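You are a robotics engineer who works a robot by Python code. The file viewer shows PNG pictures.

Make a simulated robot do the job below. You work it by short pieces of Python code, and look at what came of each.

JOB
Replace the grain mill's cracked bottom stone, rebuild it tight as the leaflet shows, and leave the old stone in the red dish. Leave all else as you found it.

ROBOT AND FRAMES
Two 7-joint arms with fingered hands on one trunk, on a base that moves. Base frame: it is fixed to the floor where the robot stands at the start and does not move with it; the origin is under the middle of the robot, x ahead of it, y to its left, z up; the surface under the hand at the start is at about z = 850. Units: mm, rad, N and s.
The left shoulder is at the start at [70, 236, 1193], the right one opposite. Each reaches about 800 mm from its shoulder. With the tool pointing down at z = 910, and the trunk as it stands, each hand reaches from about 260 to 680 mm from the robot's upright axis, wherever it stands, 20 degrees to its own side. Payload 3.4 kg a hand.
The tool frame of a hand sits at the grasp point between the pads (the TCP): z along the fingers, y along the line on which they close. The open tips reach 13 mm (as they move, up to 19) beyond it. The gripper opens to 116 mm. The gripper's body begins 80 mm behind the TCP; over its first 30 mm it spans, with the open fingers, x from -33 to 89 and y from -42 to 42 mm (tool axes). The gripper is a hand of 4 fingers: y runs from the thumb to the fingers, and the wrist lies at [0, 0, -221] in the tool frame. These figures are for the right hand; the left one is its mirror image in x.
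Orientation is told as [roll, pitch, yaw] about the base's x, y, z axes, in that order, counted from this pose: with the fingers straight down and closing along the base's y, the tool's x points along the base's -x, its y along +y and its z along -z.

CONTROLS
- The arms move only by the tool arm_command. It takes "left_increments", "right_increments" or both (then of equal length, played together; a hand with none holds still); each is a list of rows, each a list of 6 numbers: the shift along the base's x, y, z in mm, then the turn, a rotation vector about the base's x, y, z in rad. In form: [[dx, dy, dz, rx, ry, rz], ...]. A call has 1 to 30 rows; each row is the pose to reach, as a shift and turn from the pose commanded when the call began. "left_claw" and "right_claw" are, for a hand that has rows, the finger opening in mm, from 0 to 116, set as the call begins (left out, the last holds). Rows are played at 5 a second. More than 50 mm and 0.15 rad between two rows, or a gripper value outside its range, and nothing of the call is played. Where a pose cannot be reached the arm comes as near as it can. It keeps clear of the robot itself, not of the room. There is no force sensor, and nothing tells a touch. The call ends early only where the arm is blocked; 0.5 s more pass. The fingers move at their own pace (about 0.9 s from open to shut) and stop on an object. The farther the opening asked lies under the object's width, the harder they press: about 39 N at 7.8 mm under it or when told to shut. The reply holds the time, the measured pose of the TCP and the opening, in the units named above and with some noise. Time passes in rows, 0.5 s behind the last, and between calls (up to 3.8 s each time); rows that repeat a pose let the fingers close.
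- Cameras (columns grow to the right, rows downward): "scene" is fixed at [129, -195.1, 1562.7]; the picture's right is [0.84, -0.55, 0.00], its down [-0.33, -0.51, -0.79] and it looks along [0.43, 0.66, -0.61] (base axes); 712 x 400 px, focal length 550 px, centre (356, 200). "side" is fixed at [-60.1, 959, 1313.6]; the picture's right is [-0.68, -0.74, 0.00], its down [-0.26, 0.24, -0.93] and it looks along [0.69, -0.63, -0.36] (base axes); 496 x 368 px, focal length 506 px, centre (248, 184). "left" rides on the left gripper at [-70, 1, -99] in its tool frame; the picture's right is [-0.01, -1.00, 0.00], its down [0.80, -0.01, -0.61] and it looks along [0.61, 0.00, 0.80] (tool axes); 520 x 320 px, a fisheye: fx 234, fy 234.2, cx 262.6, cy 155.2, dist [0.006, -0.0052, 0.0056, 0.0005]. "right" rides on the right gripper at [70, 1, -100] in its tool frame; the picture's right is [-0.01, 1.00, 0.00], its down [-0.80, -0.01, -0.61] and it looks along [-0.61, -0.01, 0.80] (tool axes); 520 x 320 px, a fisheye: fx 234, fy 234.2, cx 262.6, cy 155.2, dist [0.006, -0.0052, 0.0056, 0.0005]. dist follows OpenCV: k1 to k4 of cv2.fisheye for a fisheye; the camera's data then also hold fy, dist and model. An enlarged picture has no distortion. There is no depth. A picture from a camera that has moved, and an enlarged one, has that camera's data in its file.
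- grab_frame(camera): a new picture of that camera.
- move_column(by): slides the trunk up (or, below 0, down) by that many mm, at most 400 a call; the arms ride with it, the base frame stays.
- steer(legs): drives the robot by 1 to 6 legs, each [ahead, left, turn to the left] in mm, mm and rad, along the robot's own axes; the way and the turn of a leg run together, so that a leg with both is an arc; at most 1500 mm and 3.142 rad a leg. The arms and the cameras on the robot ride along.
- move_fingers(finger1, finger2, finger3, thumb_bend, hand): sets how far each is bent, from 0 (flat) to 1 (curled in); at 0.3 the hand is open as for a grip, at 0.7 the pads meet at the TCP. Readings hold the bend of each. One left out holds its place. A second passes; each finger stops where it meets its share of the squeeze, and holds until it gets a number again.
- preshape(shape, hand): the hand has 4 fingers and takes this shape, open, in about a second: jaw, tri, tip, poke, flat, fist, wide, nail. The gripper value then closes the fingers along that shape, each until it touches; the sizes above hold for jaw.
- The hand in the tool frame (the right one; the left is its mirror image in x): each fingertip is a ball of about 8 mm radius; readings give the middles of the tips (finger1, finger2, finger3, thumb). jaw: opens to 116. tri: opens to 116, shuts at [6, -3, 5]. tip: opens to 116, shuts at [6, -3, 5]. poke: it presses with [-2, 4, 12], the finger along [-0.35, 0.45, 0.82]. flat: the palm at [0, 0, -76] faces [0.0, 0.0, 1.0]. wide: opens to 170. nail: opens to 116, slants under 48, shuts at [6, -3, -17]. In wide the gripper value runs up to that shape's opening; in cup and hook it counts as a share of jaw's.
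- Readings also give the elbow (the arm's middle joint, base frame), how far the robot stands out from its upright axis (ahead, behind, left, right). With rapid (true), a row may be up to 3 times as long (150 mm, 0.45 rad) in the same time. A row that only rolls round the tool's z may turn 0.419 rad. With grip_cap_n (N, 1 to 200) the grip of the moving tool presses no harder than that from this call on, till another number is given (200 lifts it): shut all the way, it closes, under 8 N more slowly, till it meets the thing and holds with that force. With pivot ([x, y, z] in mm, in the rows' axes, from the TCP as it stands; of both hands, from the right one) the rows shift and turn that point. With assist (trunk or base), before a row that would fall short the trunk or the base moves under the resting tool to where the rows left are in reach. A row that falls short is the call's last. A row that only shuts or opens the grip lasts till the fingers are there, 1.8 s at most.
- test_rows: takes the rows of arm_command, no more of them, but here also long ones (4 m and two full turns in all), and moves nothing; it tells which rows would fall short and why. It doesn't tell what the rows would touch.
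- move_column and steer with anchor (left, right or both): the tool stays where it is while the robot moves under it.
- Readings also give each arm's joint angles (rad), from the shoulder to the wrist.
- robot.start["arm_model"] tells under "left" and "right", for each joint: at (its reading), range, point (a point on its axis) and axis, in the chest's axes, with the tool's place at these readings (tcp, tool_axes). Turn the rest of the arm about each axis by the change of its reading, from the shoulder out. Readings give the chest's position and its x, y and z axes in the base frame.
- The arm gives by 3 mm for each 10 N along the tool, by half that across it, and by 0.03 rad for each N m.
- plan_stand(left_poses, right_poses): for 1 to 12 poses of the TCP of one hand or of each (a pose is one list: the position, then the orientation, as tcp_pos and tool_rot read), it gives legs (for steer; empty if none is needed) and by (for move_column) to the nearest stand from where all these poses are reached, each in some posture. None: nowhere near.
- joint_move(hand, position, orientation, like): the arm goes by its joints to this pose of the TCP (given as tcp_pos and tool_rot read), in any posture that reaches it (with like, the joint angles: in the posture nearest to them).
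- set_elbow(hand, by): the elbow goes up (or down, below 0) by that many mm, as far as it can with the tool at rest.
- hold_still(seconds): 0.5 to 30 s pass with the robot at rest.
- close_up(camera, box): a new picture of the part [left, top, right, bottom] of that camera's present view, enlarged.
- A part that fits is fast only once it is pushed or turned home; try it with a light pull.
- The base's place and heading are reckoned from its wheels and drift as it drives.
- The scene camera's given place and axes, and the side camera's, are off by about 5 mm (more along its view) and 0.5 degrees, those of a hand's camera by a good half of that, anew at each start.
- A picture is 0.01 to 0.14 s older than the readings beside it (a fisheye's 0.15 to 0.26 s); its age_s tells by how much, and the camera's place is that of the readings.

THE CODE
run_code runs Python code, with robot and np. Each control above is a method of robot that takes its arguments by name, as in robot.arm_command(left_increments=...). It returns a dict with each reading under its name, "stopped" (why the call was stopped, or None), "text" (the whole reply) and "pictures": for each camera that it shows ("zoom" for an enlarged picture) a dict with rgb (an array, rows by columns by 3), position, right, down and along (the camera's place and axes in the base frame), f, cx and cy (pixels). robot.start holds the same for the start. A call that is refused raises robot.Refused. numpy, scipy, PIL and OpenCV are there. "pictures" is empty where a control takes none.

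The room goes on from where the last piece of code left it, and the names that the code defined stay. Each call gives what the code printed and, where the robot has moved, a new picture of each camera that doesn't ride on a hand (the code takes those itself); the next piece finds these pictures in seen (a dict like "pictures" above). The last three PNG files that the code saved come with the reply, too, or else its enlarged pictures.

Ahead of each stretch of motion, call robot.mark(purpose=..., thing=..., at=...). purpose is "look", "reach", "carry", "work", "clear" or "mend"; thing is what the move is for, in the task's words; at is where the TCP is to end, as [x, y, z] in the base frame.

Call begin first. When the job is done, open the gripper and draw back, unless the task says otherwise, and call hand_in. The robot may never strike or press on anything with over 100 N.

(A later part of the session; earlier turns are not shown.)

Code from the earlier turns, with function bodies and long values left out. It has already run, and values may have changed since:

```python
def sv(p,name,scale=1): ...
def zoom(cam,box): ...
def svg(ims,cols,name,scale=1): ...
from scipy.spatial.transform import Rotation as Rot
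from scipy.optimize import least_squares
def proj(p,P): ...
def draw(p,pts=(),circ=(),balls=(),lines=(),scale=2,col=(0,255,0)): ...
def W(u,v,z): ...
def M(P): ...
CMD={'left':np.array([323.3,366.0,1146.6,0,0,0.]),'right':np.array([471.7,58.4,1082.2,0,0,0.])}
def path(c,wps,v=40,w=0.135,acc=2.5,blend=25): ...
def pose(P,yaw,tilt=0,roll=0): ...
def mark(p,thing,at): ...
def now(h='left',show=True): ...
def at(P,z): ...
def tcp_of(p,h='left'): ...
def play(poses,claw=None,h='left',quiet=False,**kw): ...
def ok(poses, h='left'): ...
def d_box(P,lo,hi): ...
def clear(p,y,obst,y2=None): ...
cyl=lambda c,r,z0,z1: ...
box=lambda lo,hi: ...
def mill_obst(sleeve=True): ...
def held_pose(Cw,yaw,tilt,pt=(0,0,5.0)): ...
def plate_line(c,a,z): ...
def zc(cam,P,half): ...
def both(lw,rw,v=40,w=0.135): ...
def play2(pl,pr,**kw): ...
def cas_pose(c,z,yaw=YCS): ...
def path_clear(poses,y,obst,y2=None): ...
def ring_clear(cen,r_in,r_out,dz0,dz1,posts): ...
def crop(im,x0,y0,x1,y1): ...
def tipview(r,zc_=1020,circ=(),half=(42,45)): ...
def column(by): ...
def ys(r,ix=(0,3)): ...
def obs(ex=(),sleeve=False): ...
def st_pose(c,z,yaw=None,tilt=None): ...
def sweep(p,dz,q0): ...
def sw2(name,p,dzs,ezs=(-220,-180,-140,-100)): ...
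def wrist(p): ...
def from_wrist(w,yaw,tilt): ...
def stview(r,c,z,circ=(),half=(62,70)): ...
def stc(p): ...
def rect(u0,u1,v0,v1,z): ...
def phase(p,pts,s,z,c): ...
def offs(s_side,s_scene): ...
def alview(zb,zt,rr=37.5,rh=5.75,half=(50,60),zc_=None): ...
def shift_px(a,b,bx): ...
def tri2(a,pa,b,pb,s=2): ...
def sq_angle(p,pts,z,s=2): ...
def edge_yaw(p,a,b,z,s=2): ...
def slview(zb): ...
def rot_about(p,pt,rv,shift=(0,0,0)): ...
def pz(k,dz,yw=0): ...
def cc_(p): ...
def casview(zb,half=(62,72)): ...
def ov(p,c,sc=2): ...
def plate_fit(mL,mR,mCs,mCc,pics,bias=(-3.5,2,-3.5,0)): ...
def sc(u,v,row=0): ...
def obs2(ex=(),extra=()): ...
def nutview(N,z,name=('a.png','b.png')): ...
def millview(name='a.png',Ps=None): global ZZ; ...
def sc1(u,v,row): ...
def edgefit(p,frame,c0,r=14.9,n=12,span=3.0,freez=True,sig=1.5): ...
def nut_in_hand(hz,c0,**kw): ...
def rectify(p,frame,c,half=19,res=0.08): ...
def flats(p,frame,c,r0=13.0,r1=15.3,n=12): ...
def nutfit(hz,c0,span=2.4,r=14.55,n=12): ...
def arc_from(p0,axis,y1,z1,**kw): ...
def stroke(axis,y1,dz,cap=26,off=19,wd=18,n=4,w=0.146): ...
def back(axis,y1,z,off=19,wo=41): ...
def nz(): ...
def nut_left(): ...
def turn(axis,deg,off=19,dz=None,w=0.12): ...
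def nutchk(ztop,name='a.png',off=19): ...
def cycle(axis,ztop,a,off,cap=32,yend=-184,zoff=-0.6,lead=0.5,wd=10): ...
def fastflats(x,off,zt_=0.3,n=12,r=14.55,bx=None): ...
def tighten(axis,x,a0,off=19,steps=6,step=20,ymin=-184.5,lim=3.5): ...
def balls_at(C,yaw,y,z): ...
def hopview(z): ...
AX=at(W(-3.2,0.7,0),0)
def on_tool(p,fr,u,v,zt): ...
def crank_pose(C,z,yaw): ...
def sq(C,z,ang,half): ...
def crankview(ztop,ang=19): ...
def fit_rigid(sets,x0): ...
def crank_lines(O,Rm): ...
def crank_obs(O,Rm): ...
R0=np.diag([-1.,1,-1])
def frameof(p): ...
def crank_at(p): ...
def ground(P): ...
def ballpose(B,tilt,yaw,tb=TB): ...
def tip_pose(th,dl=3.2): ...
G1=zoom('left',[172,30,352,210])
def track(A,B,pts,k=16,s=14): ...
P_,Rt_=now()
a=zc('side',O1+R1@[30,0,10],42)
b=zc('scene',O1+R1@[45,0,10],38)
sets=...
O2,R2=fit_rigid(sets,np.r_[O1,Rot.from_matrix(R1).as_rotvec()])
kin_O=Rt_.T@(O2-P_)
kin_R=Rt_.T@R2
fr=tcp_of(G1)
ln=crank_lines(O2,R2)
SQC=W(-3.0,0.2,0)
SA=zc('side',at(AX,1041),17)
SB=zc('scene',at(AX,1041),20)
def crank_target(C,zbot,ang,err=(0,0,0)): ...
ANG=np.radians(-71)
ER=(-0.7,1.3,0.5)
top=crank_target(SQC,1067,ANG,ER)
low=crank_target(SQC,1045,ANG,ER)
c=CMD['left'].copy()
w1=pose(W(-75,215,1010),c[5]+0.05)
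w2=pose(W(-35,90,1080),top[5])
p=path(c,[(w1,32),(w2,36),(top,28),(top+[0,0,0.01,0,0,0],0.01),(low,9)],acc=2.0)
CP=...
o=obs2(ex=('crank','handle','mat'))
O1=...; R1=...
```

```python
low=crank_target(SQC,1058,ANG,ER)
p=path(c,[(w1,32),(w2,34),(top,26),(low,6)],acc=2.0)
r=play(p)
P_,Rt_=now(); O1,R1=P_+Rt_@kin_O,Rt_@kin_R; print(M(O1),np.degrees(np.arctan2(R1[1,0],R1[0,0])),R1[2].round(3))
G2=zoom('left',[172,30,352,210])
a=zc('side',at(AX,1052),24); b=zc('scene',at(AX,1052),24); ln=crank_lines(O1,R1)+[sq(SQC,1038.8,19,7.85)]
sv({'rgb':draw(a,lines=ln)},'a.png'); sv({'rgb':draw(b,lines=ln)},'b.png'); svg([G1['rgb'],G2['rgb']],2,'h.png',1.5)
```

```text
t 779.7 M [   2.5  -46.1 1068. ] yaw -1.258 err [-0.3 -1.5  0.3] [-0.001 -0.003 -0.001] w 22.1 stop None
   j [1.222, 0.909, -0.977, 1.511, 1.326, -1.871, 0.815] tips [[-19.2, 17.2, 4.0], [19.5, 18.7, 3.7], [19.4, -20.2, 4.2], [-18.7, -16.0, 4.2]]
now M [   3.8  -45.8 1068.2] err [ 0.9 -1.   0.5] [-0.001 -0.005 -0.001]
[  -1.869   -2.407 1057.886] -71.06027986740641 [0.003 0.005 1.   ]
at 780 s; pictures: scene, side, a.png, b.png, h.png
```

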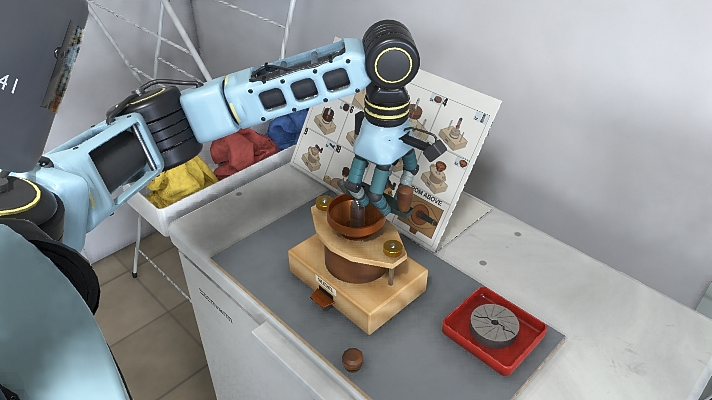

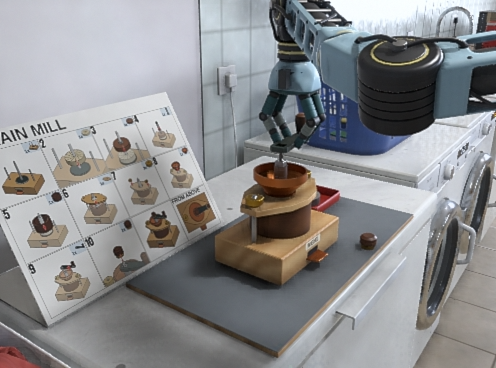

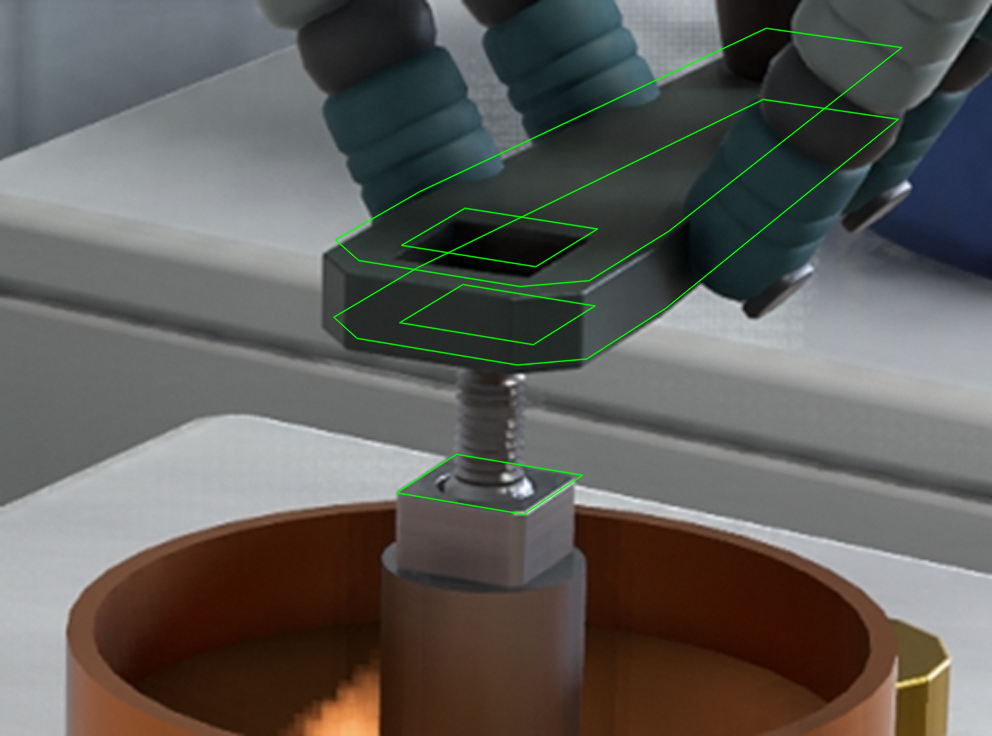

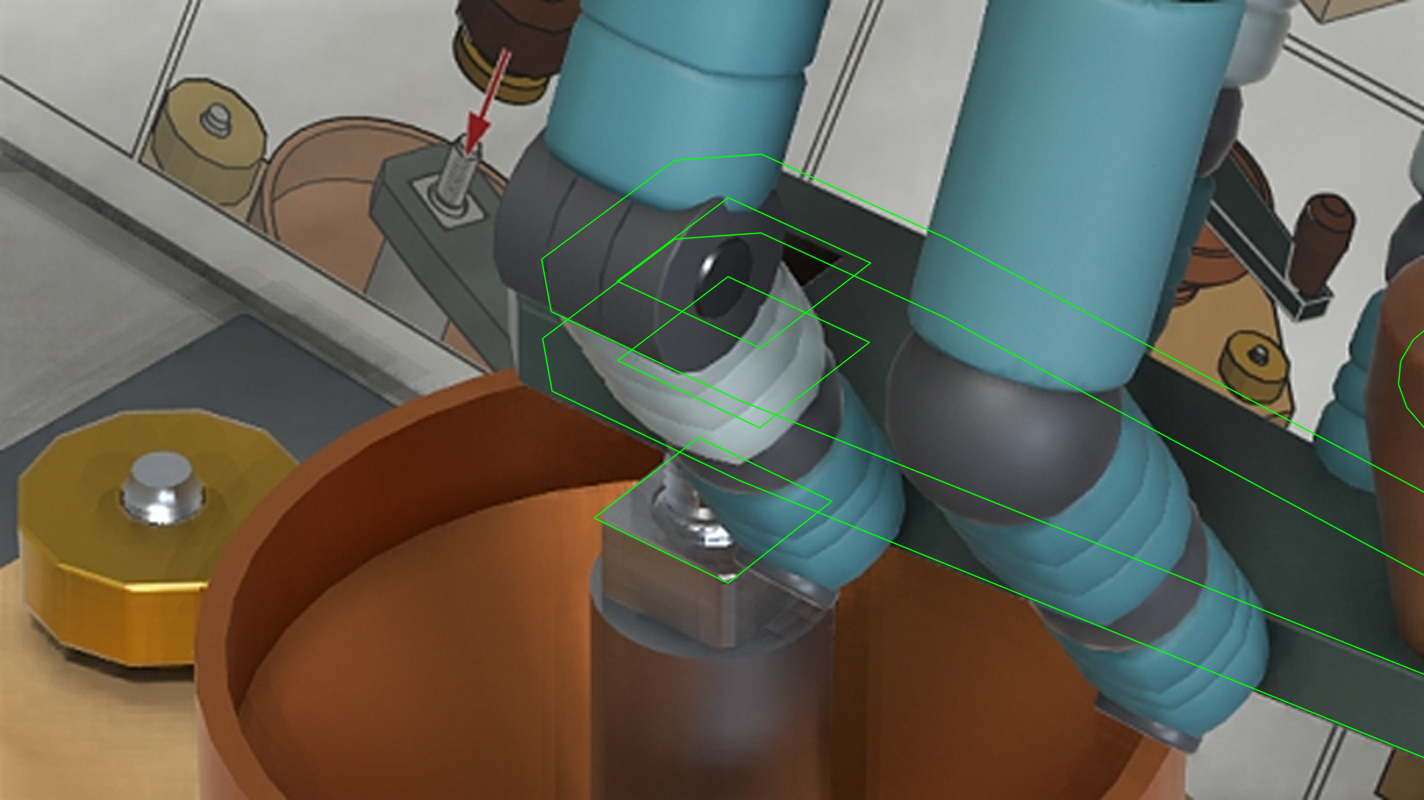

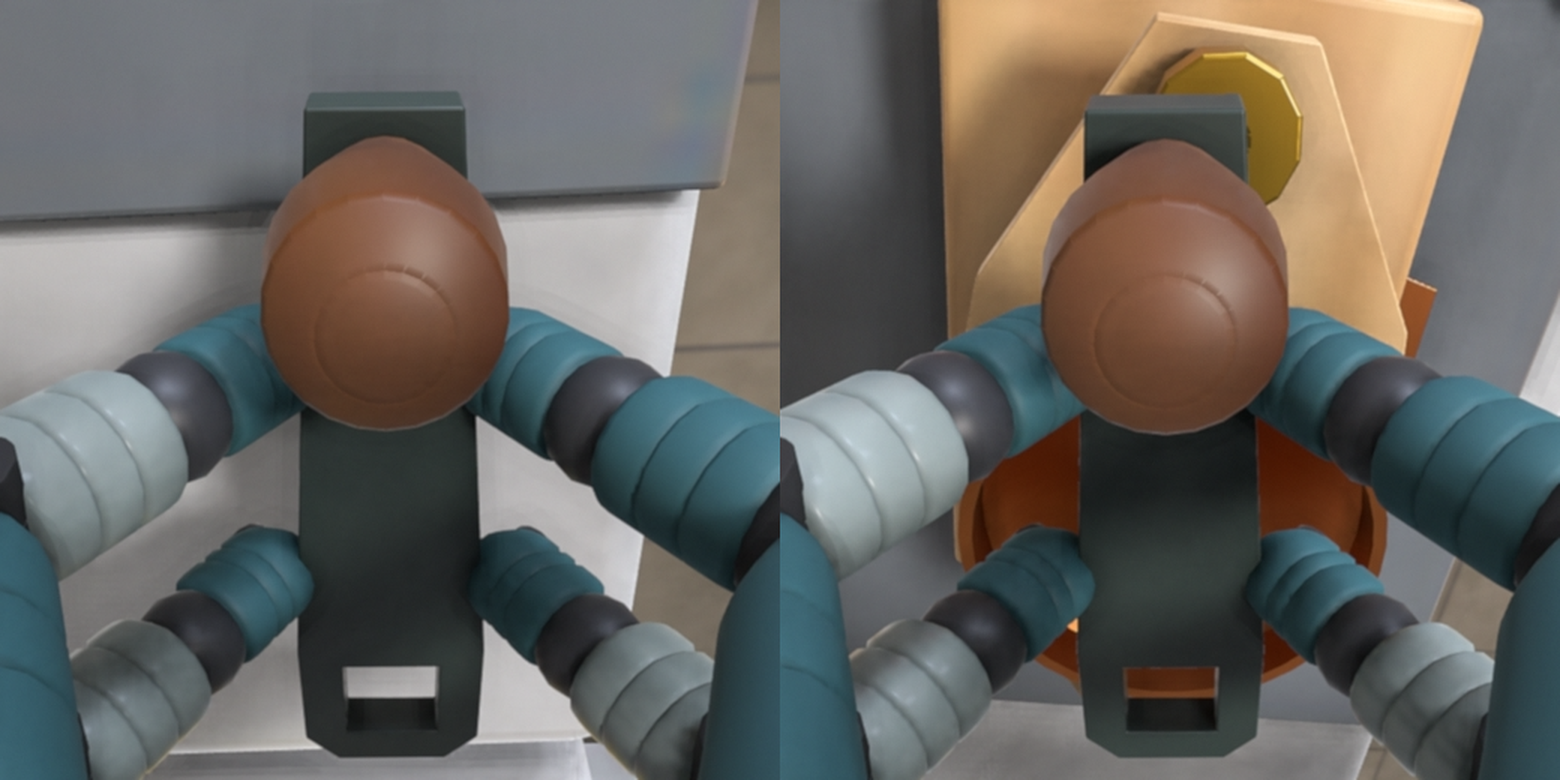

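```python
def fit_shift(sets,O,Rm,free_yaw=False):
    def res(x):
        Rr=Rot.from_euler('z',x[3] if free_yaw else 0).as_matrix()@Rm; o=[[x[3]*1e-3]]
        for p,ob in sets: o.append((proj(p,np.array([a for a,b in ob])@Rr.T+O+x[:3])*2-0.5-np.array([b for a,b in ob])).ravel())
        return np.concatenate(o)
    f=least_squares(res,np.zeros(4)); print('rms',np.sqrt((f.fun**2).mean()).round(2),'yaw',np.degrees(f.x[3]).round(2)); return O+f.x[:3]
sets=[(a,[((-9.5,15.5,9),(325,252)),((-15.7,9.8,9),(348,272)),((-9.5,15.5,0),(323,327)),((-15.7,9.8,0),(346,349)),((-9.5,-15.5,0),(581,369)),((-9.5,-15.5,9),(582,292)),((8.2,8.2,9),(455,221)),((8.2,-8.2,9),(589,239)),((-8.2,8.2,9),(392,257)),((-8.2,-8.2,9),(530,277))]),
(b,[((8.2,8.2,9),(841,257)),((-9.5,-15.5,0),(520,382))]*3)]
O2=fit_shift(sets,O1,R1,True); print(M(O2))
ln=crank_lines(O2,R1)+[sq(SQC,1038.8,19,7.85)]
a2=zc('side',at(AX,1047),14)
sv({'rgb':draw(a2,lines=ln)},'a.png'); sv({'rgb':draw(b,lines=ln)},'b.png')
b2=zc('scene',O2+R1@[50,0,10],36); sv({'rgb':draw(b2,lines=ln)},'c.png')
```

```text
rms 2.08 yaw -0.74
[  -2.764    0.85  1057.484]
at 780 s; pictures: a.png, b.png, c.png
```

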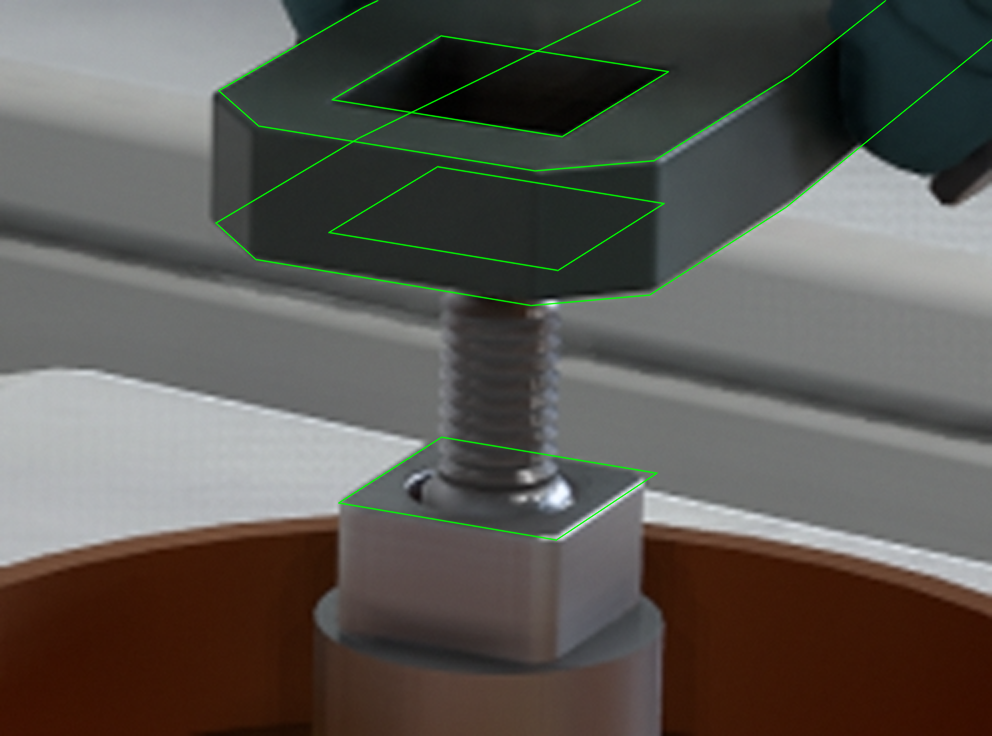

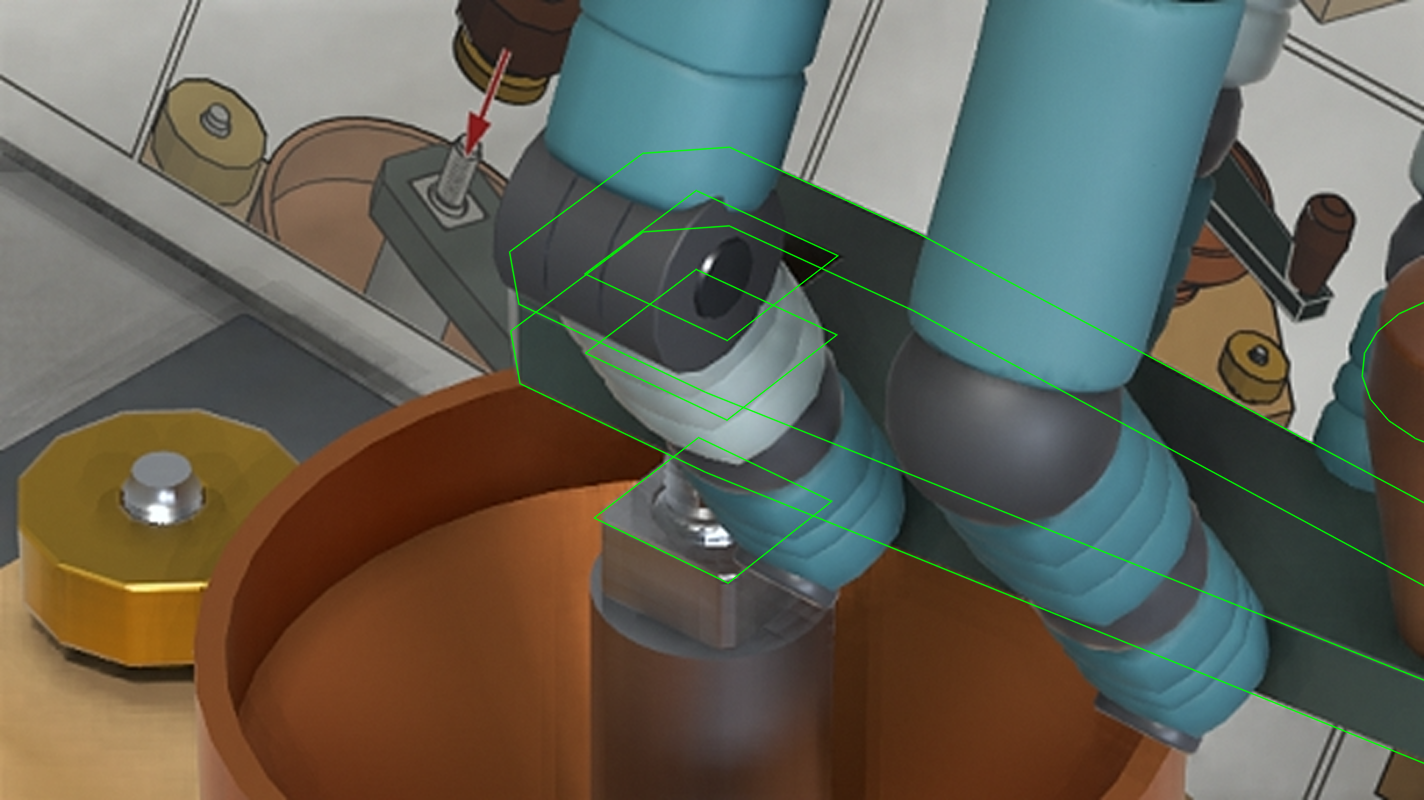

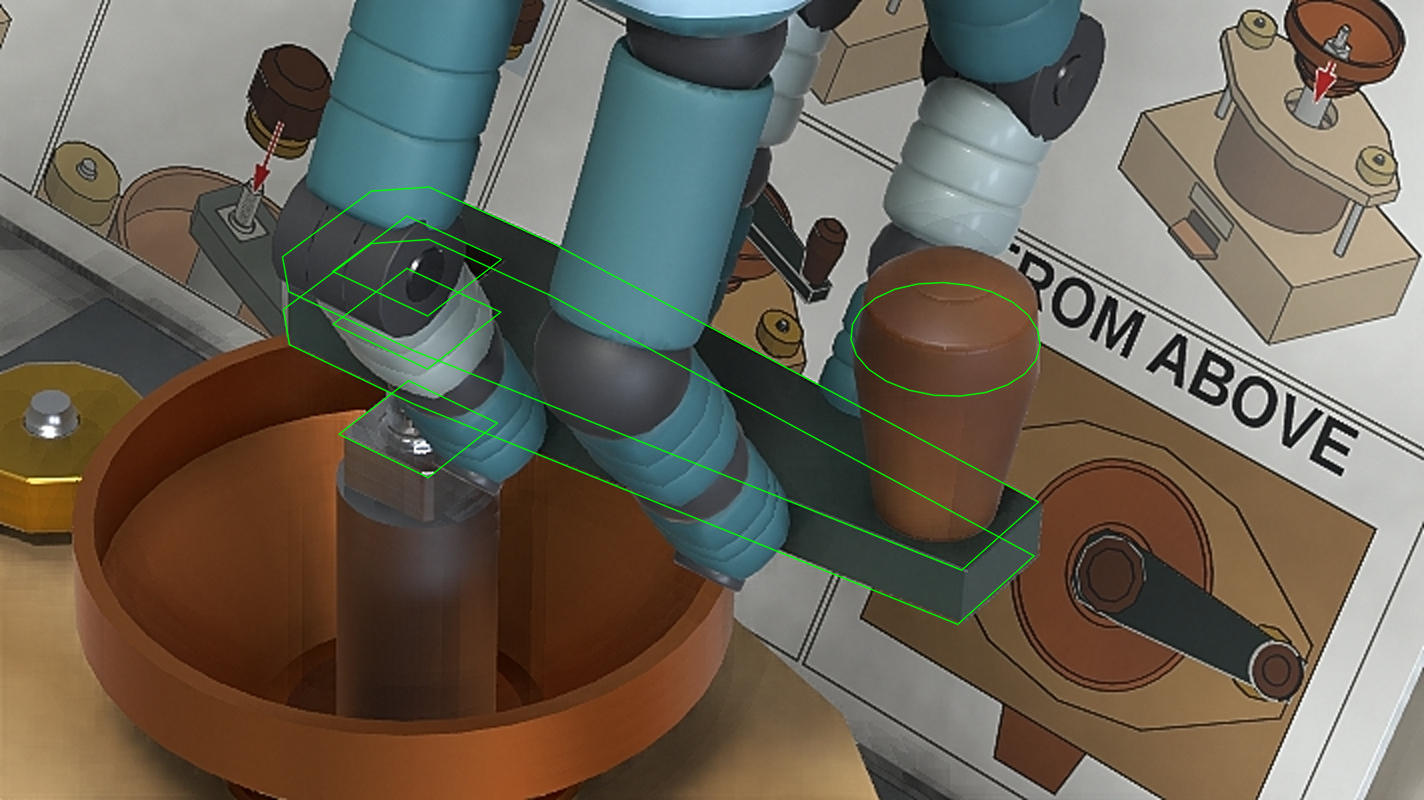

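```python
r=column(-16.5)
O3=O2+[0,0,-16.5]; ln=crank_lines(O3,R1)+[sq(SQC,1030.2,19,7.85)]
a=zc('side',at(AX,1041),16); b=zc('scene',at(AX,1042),22)
sv({'rgb':draw(a,lines=ln)},'a.png'); sv({'rgb':draw(b,lines=ln)},'b.png'); hz=zoom('left',[222,130,302,210]); sv(hz,'h.png',1.5)
```

```text
t 780.8 M [   3.6  -44.1 1052.1] yaw -1.258 err [0.3 0.7 0.9] [-0.001 -0.003 -0.001] w 22.1 stop None
   j [1.218, 0.913, -0.983, 1.513, 1.328, -1.864, 0.813] tips [[-19.2, 17.2, 4.0], [19.5, 18.7, 3.7], [19.4, -20.2, 4.2], [-18.7, -16.0, 4.2]]
   chest [2.2, -0.4, 1242.9] travel [-749.0, 191.0]
at 781 s; pictures: scene, side, a.png, b.png, h.png
```

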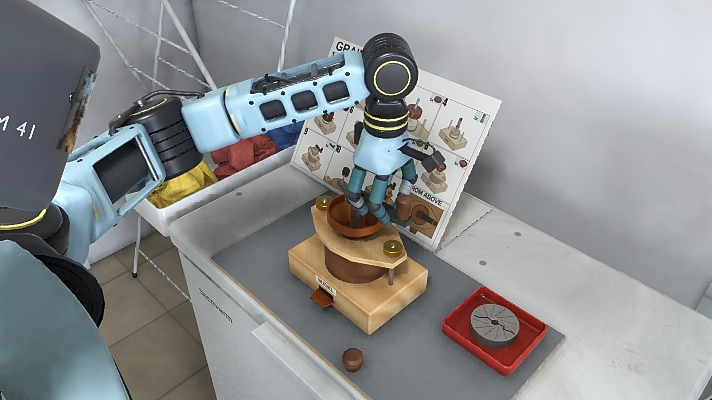

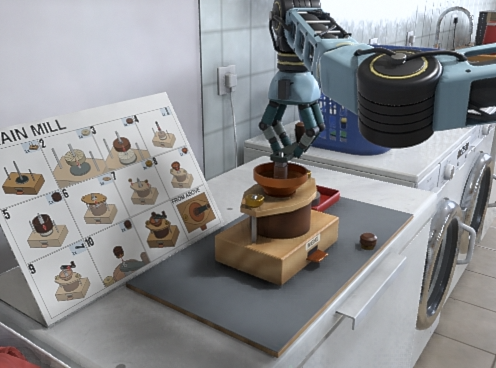

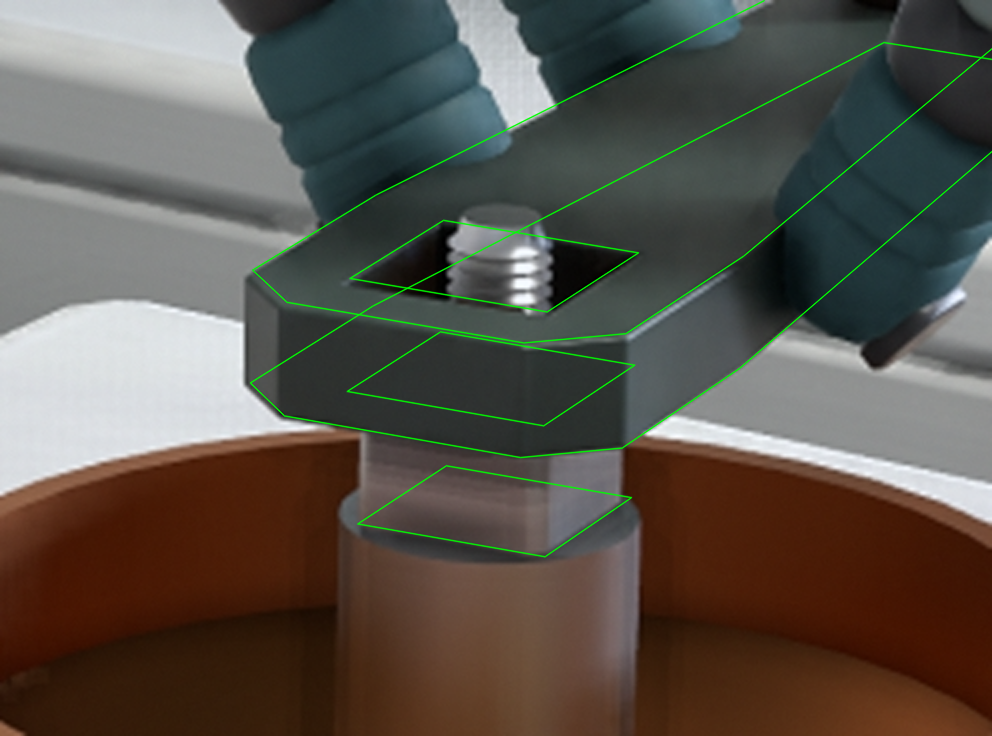

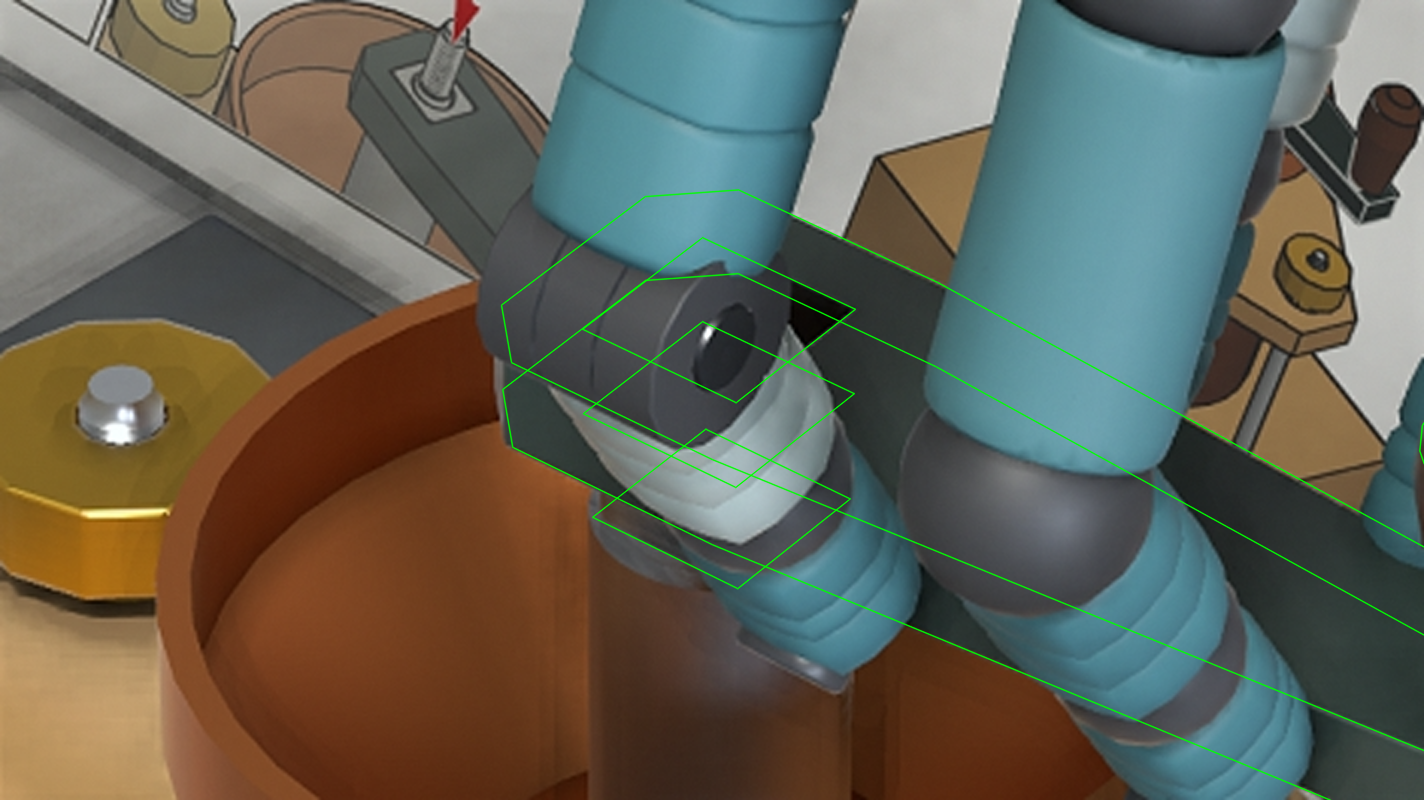

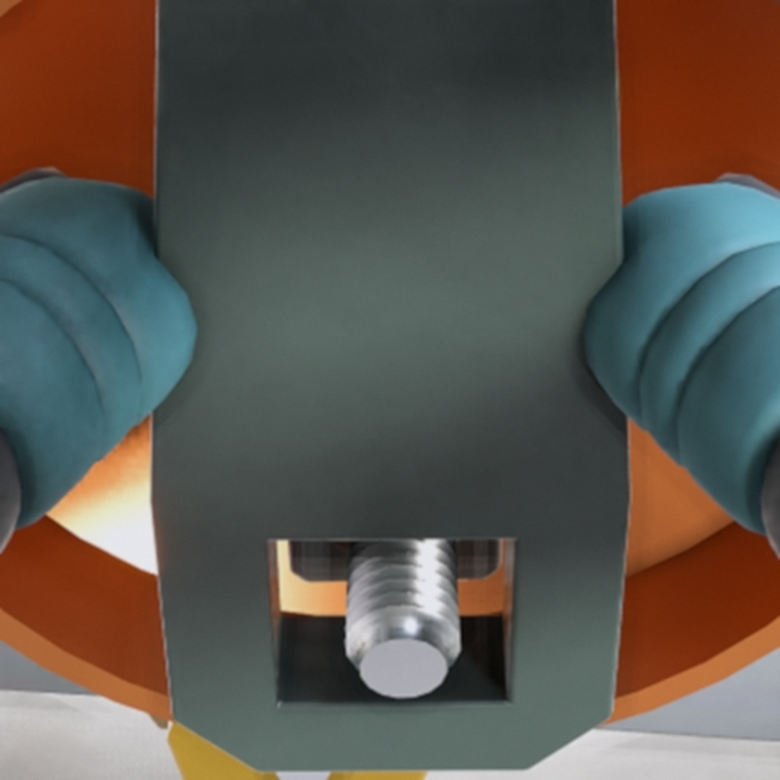

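```python
mark('carry','crank',CMD['left'][:3]+[0,0,-10.8])
r=column(-4.5)
O3=O2+[0,0,-21]; ln=crank_lines(O3,R1)+[sq(SQC,1030.2,19,7.85)]
a=zc('side',at(AX,1041),16)
sv({'rgb':draw(a,lines=ln)},'a.png'); hz2=zoom('left',[222,130,302,210]); sv(hz2,'h.png',1.5)
```

```text
t 781.8 M [   3.1  -45.3 1048.8] yaw -1.258 err [ 0.1 -0.6  2.1] [ 0.002 -0.006 -0.   ] w 22.1 stop None
   j [1.223, 0.908, -0.981, 1.51, 1.323, -1.873, 0.813] tips [[-19.2, 17.2, 4.0], [19.5, 18.7, 3.7], [19.4, -20.2, 4.2], [-18.7, -16.0, 4.2]]
   chest [2.4, 1.1, 1239.2] travel [-744.0, 196.0]
at 782 s; pictures: scene, side, a.png, h.png
```

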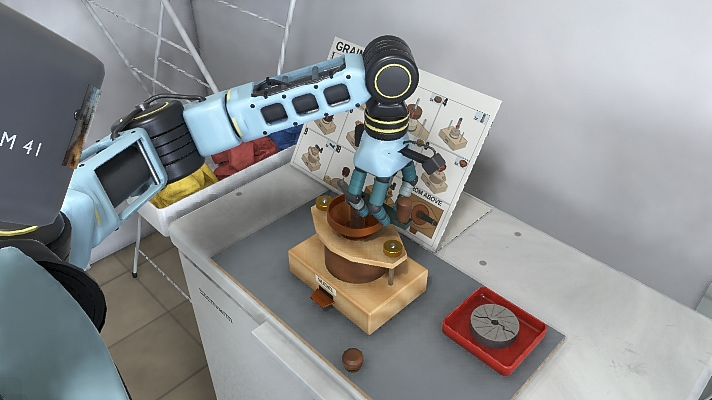

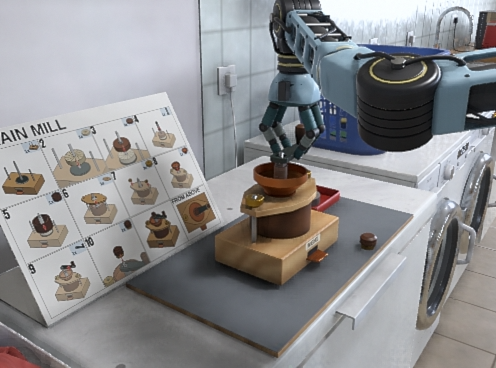

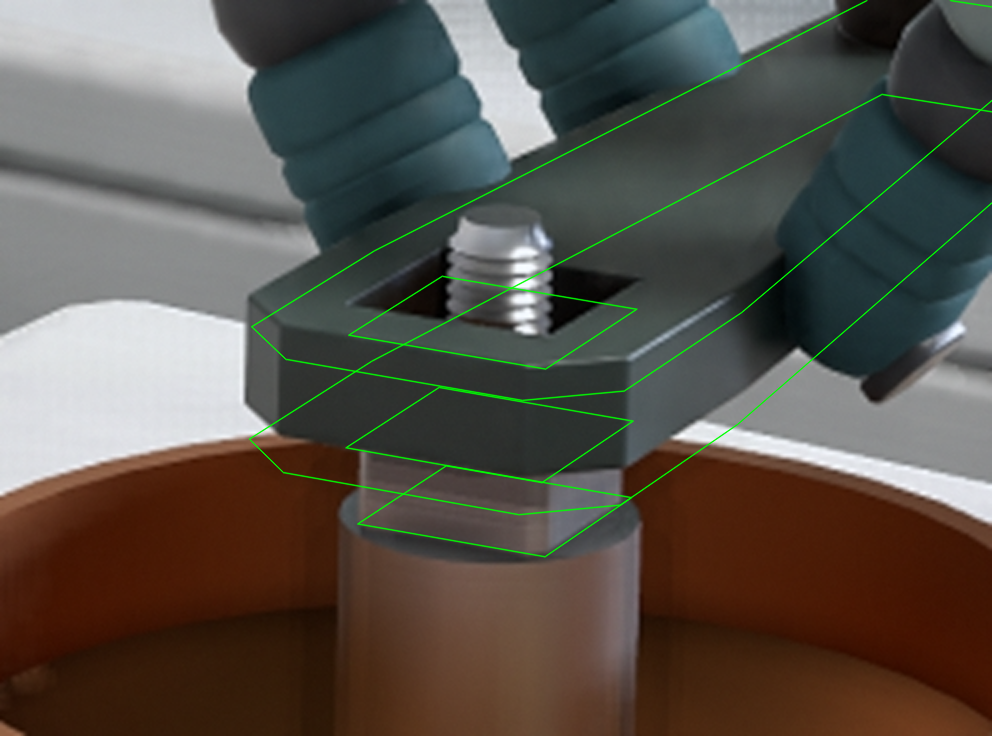

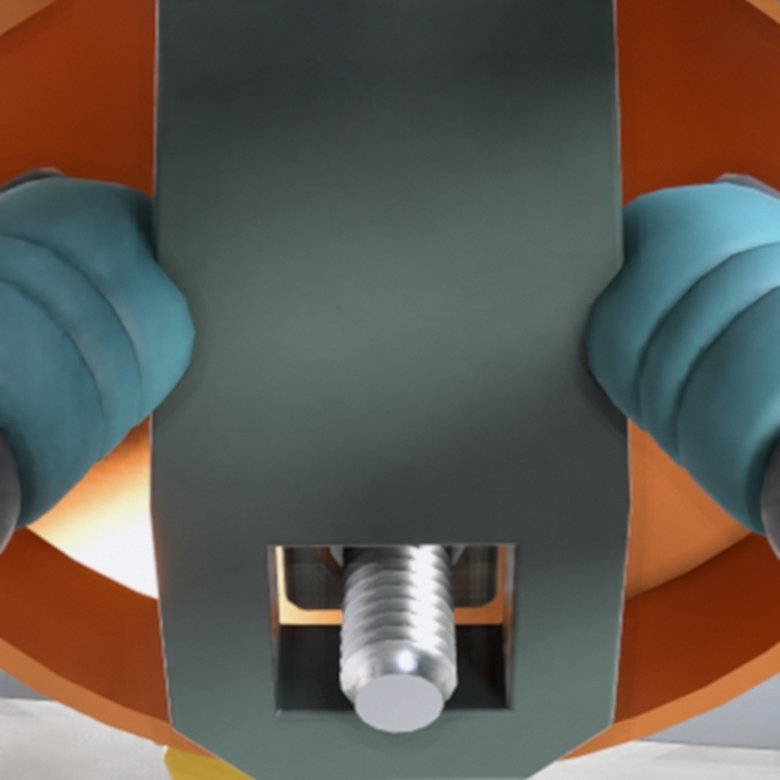

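```python
Xc=np.array([np.cos(ANG),np.sin(ANG),0]); Yc=np.array([-np.sin(ANG),np.cos(ANG),0])
c=CMD['left'].copy(); e=c.copy(); e[:3]+=1.1*Xc+[0,0,0.4]
r=play([0.5*(c+e),e]); now()
a=zc('side',at(AX,1041),16)
sv({'rgb':draw(a,lines=ln)},'a.png'); hz2=zoom('left',[222,135,302,215]); sv(hz2,'h.png',1.5)
```

```text
t 782.6 M [   4.3  -46.7 1048.6] yaw -1.258 err [ 1.1 -0.7  1.5] [ 0.004 -0.001 -0.   ] w 22.1 stop None
   j [1.225, 0.904, -0.981, 1.506, 1.321, -1.874, 0.815] tips [[-19.2, 17.2, 4.0], [19.5, 18.7, 3.7], [19.4, -20.2, 4.2], [-18.7, -16.0, 4.2]]
now M [   2.9  -45.1 1048.8] err [-0.5  0.6  1.7] [ 0.005 -0.003 -0.003]
at 783 s; pictures: scene, side, a.png, h.png
```

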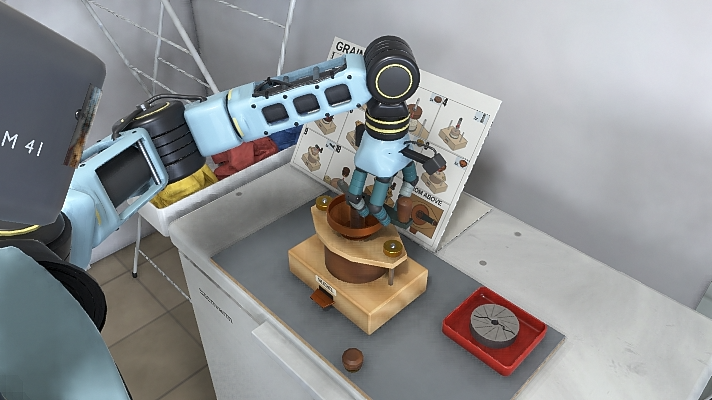

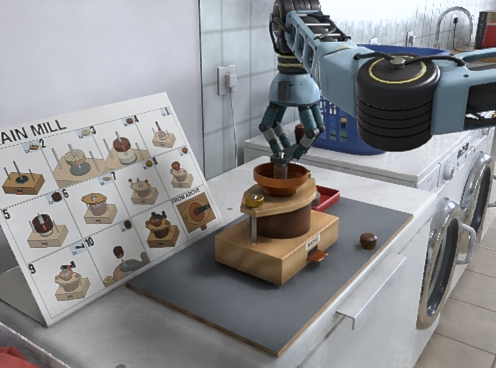

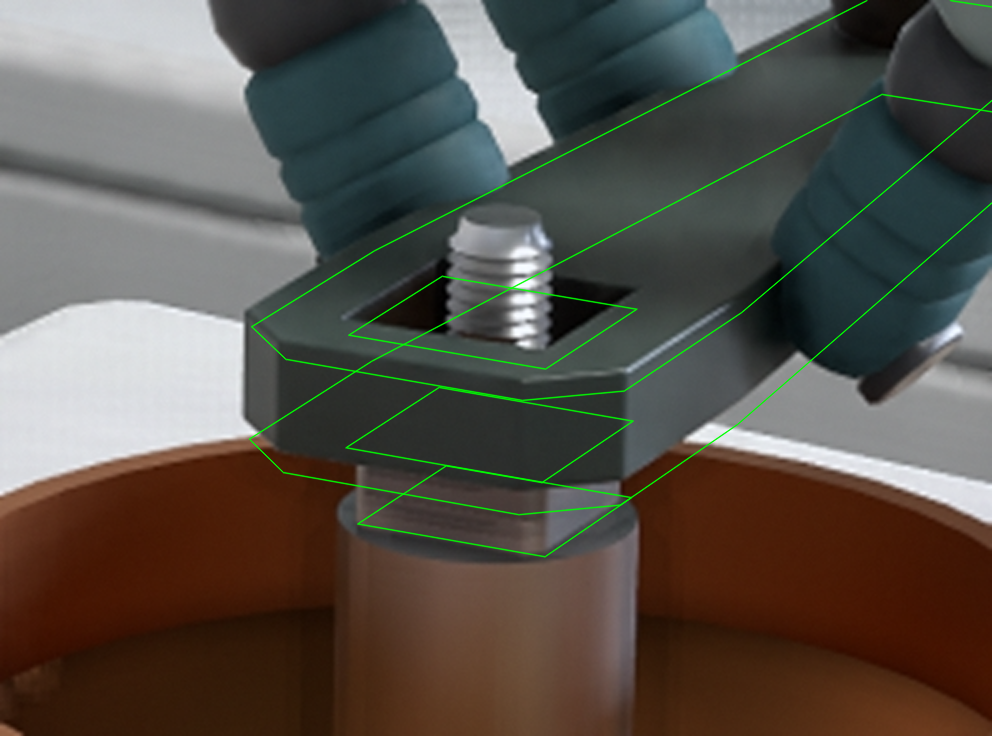

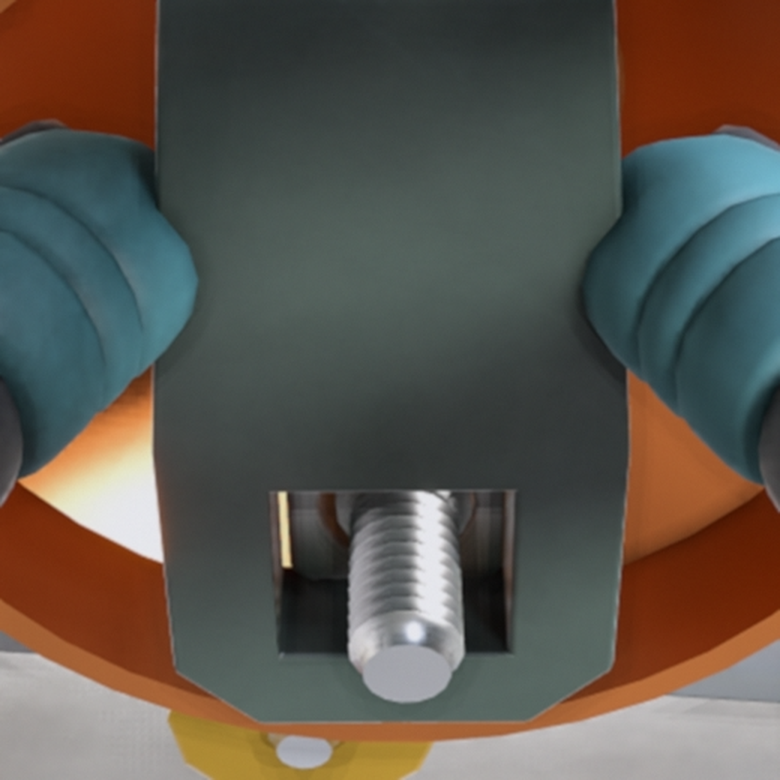

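```python
r=column(-7.8); now()
O3=at(O2,1030.3); ln=crank_lines(O3,R1)
a=zc('side',at(AX,1037),16)
sv({'rgb':draw(a,lines=ln)},'a.png'); hz2=zoom('left',[222,135,302,215]); sv(hz2,'h.png',1.5)
b=zc('scene',O3+R1@[45,0,10],36); sv({'rgb':draw(b,lines=ln)},'b.png')
```

```text
t 783.3 M [   3.3  -45.8 1040.6] yaw -1.258 err [ 0.  -0.1  1.3] [ 0.004 -0.001 -0.   ] w 22.1 stop None
   j [1.229, 0.906, -0.986, 1.51, 1.325, -1.873, 0.817] tips [[-19.2, 17.2, 4.0], [19.5, 18.7, 3.7], [19.4, -20.2, 4.2], [-18.7, -16.0, 4.2]]
   chest [3.4, -0.0, 1231.8] travel [-736.0, 204.0]
now M [   1.8  -46.  1040.7] err [-1.4 -0.6  1.4] [ 0.004 -0.004 -0.003]
at 783 s; pictures: scene, side, a.png, h.png, b.png
```

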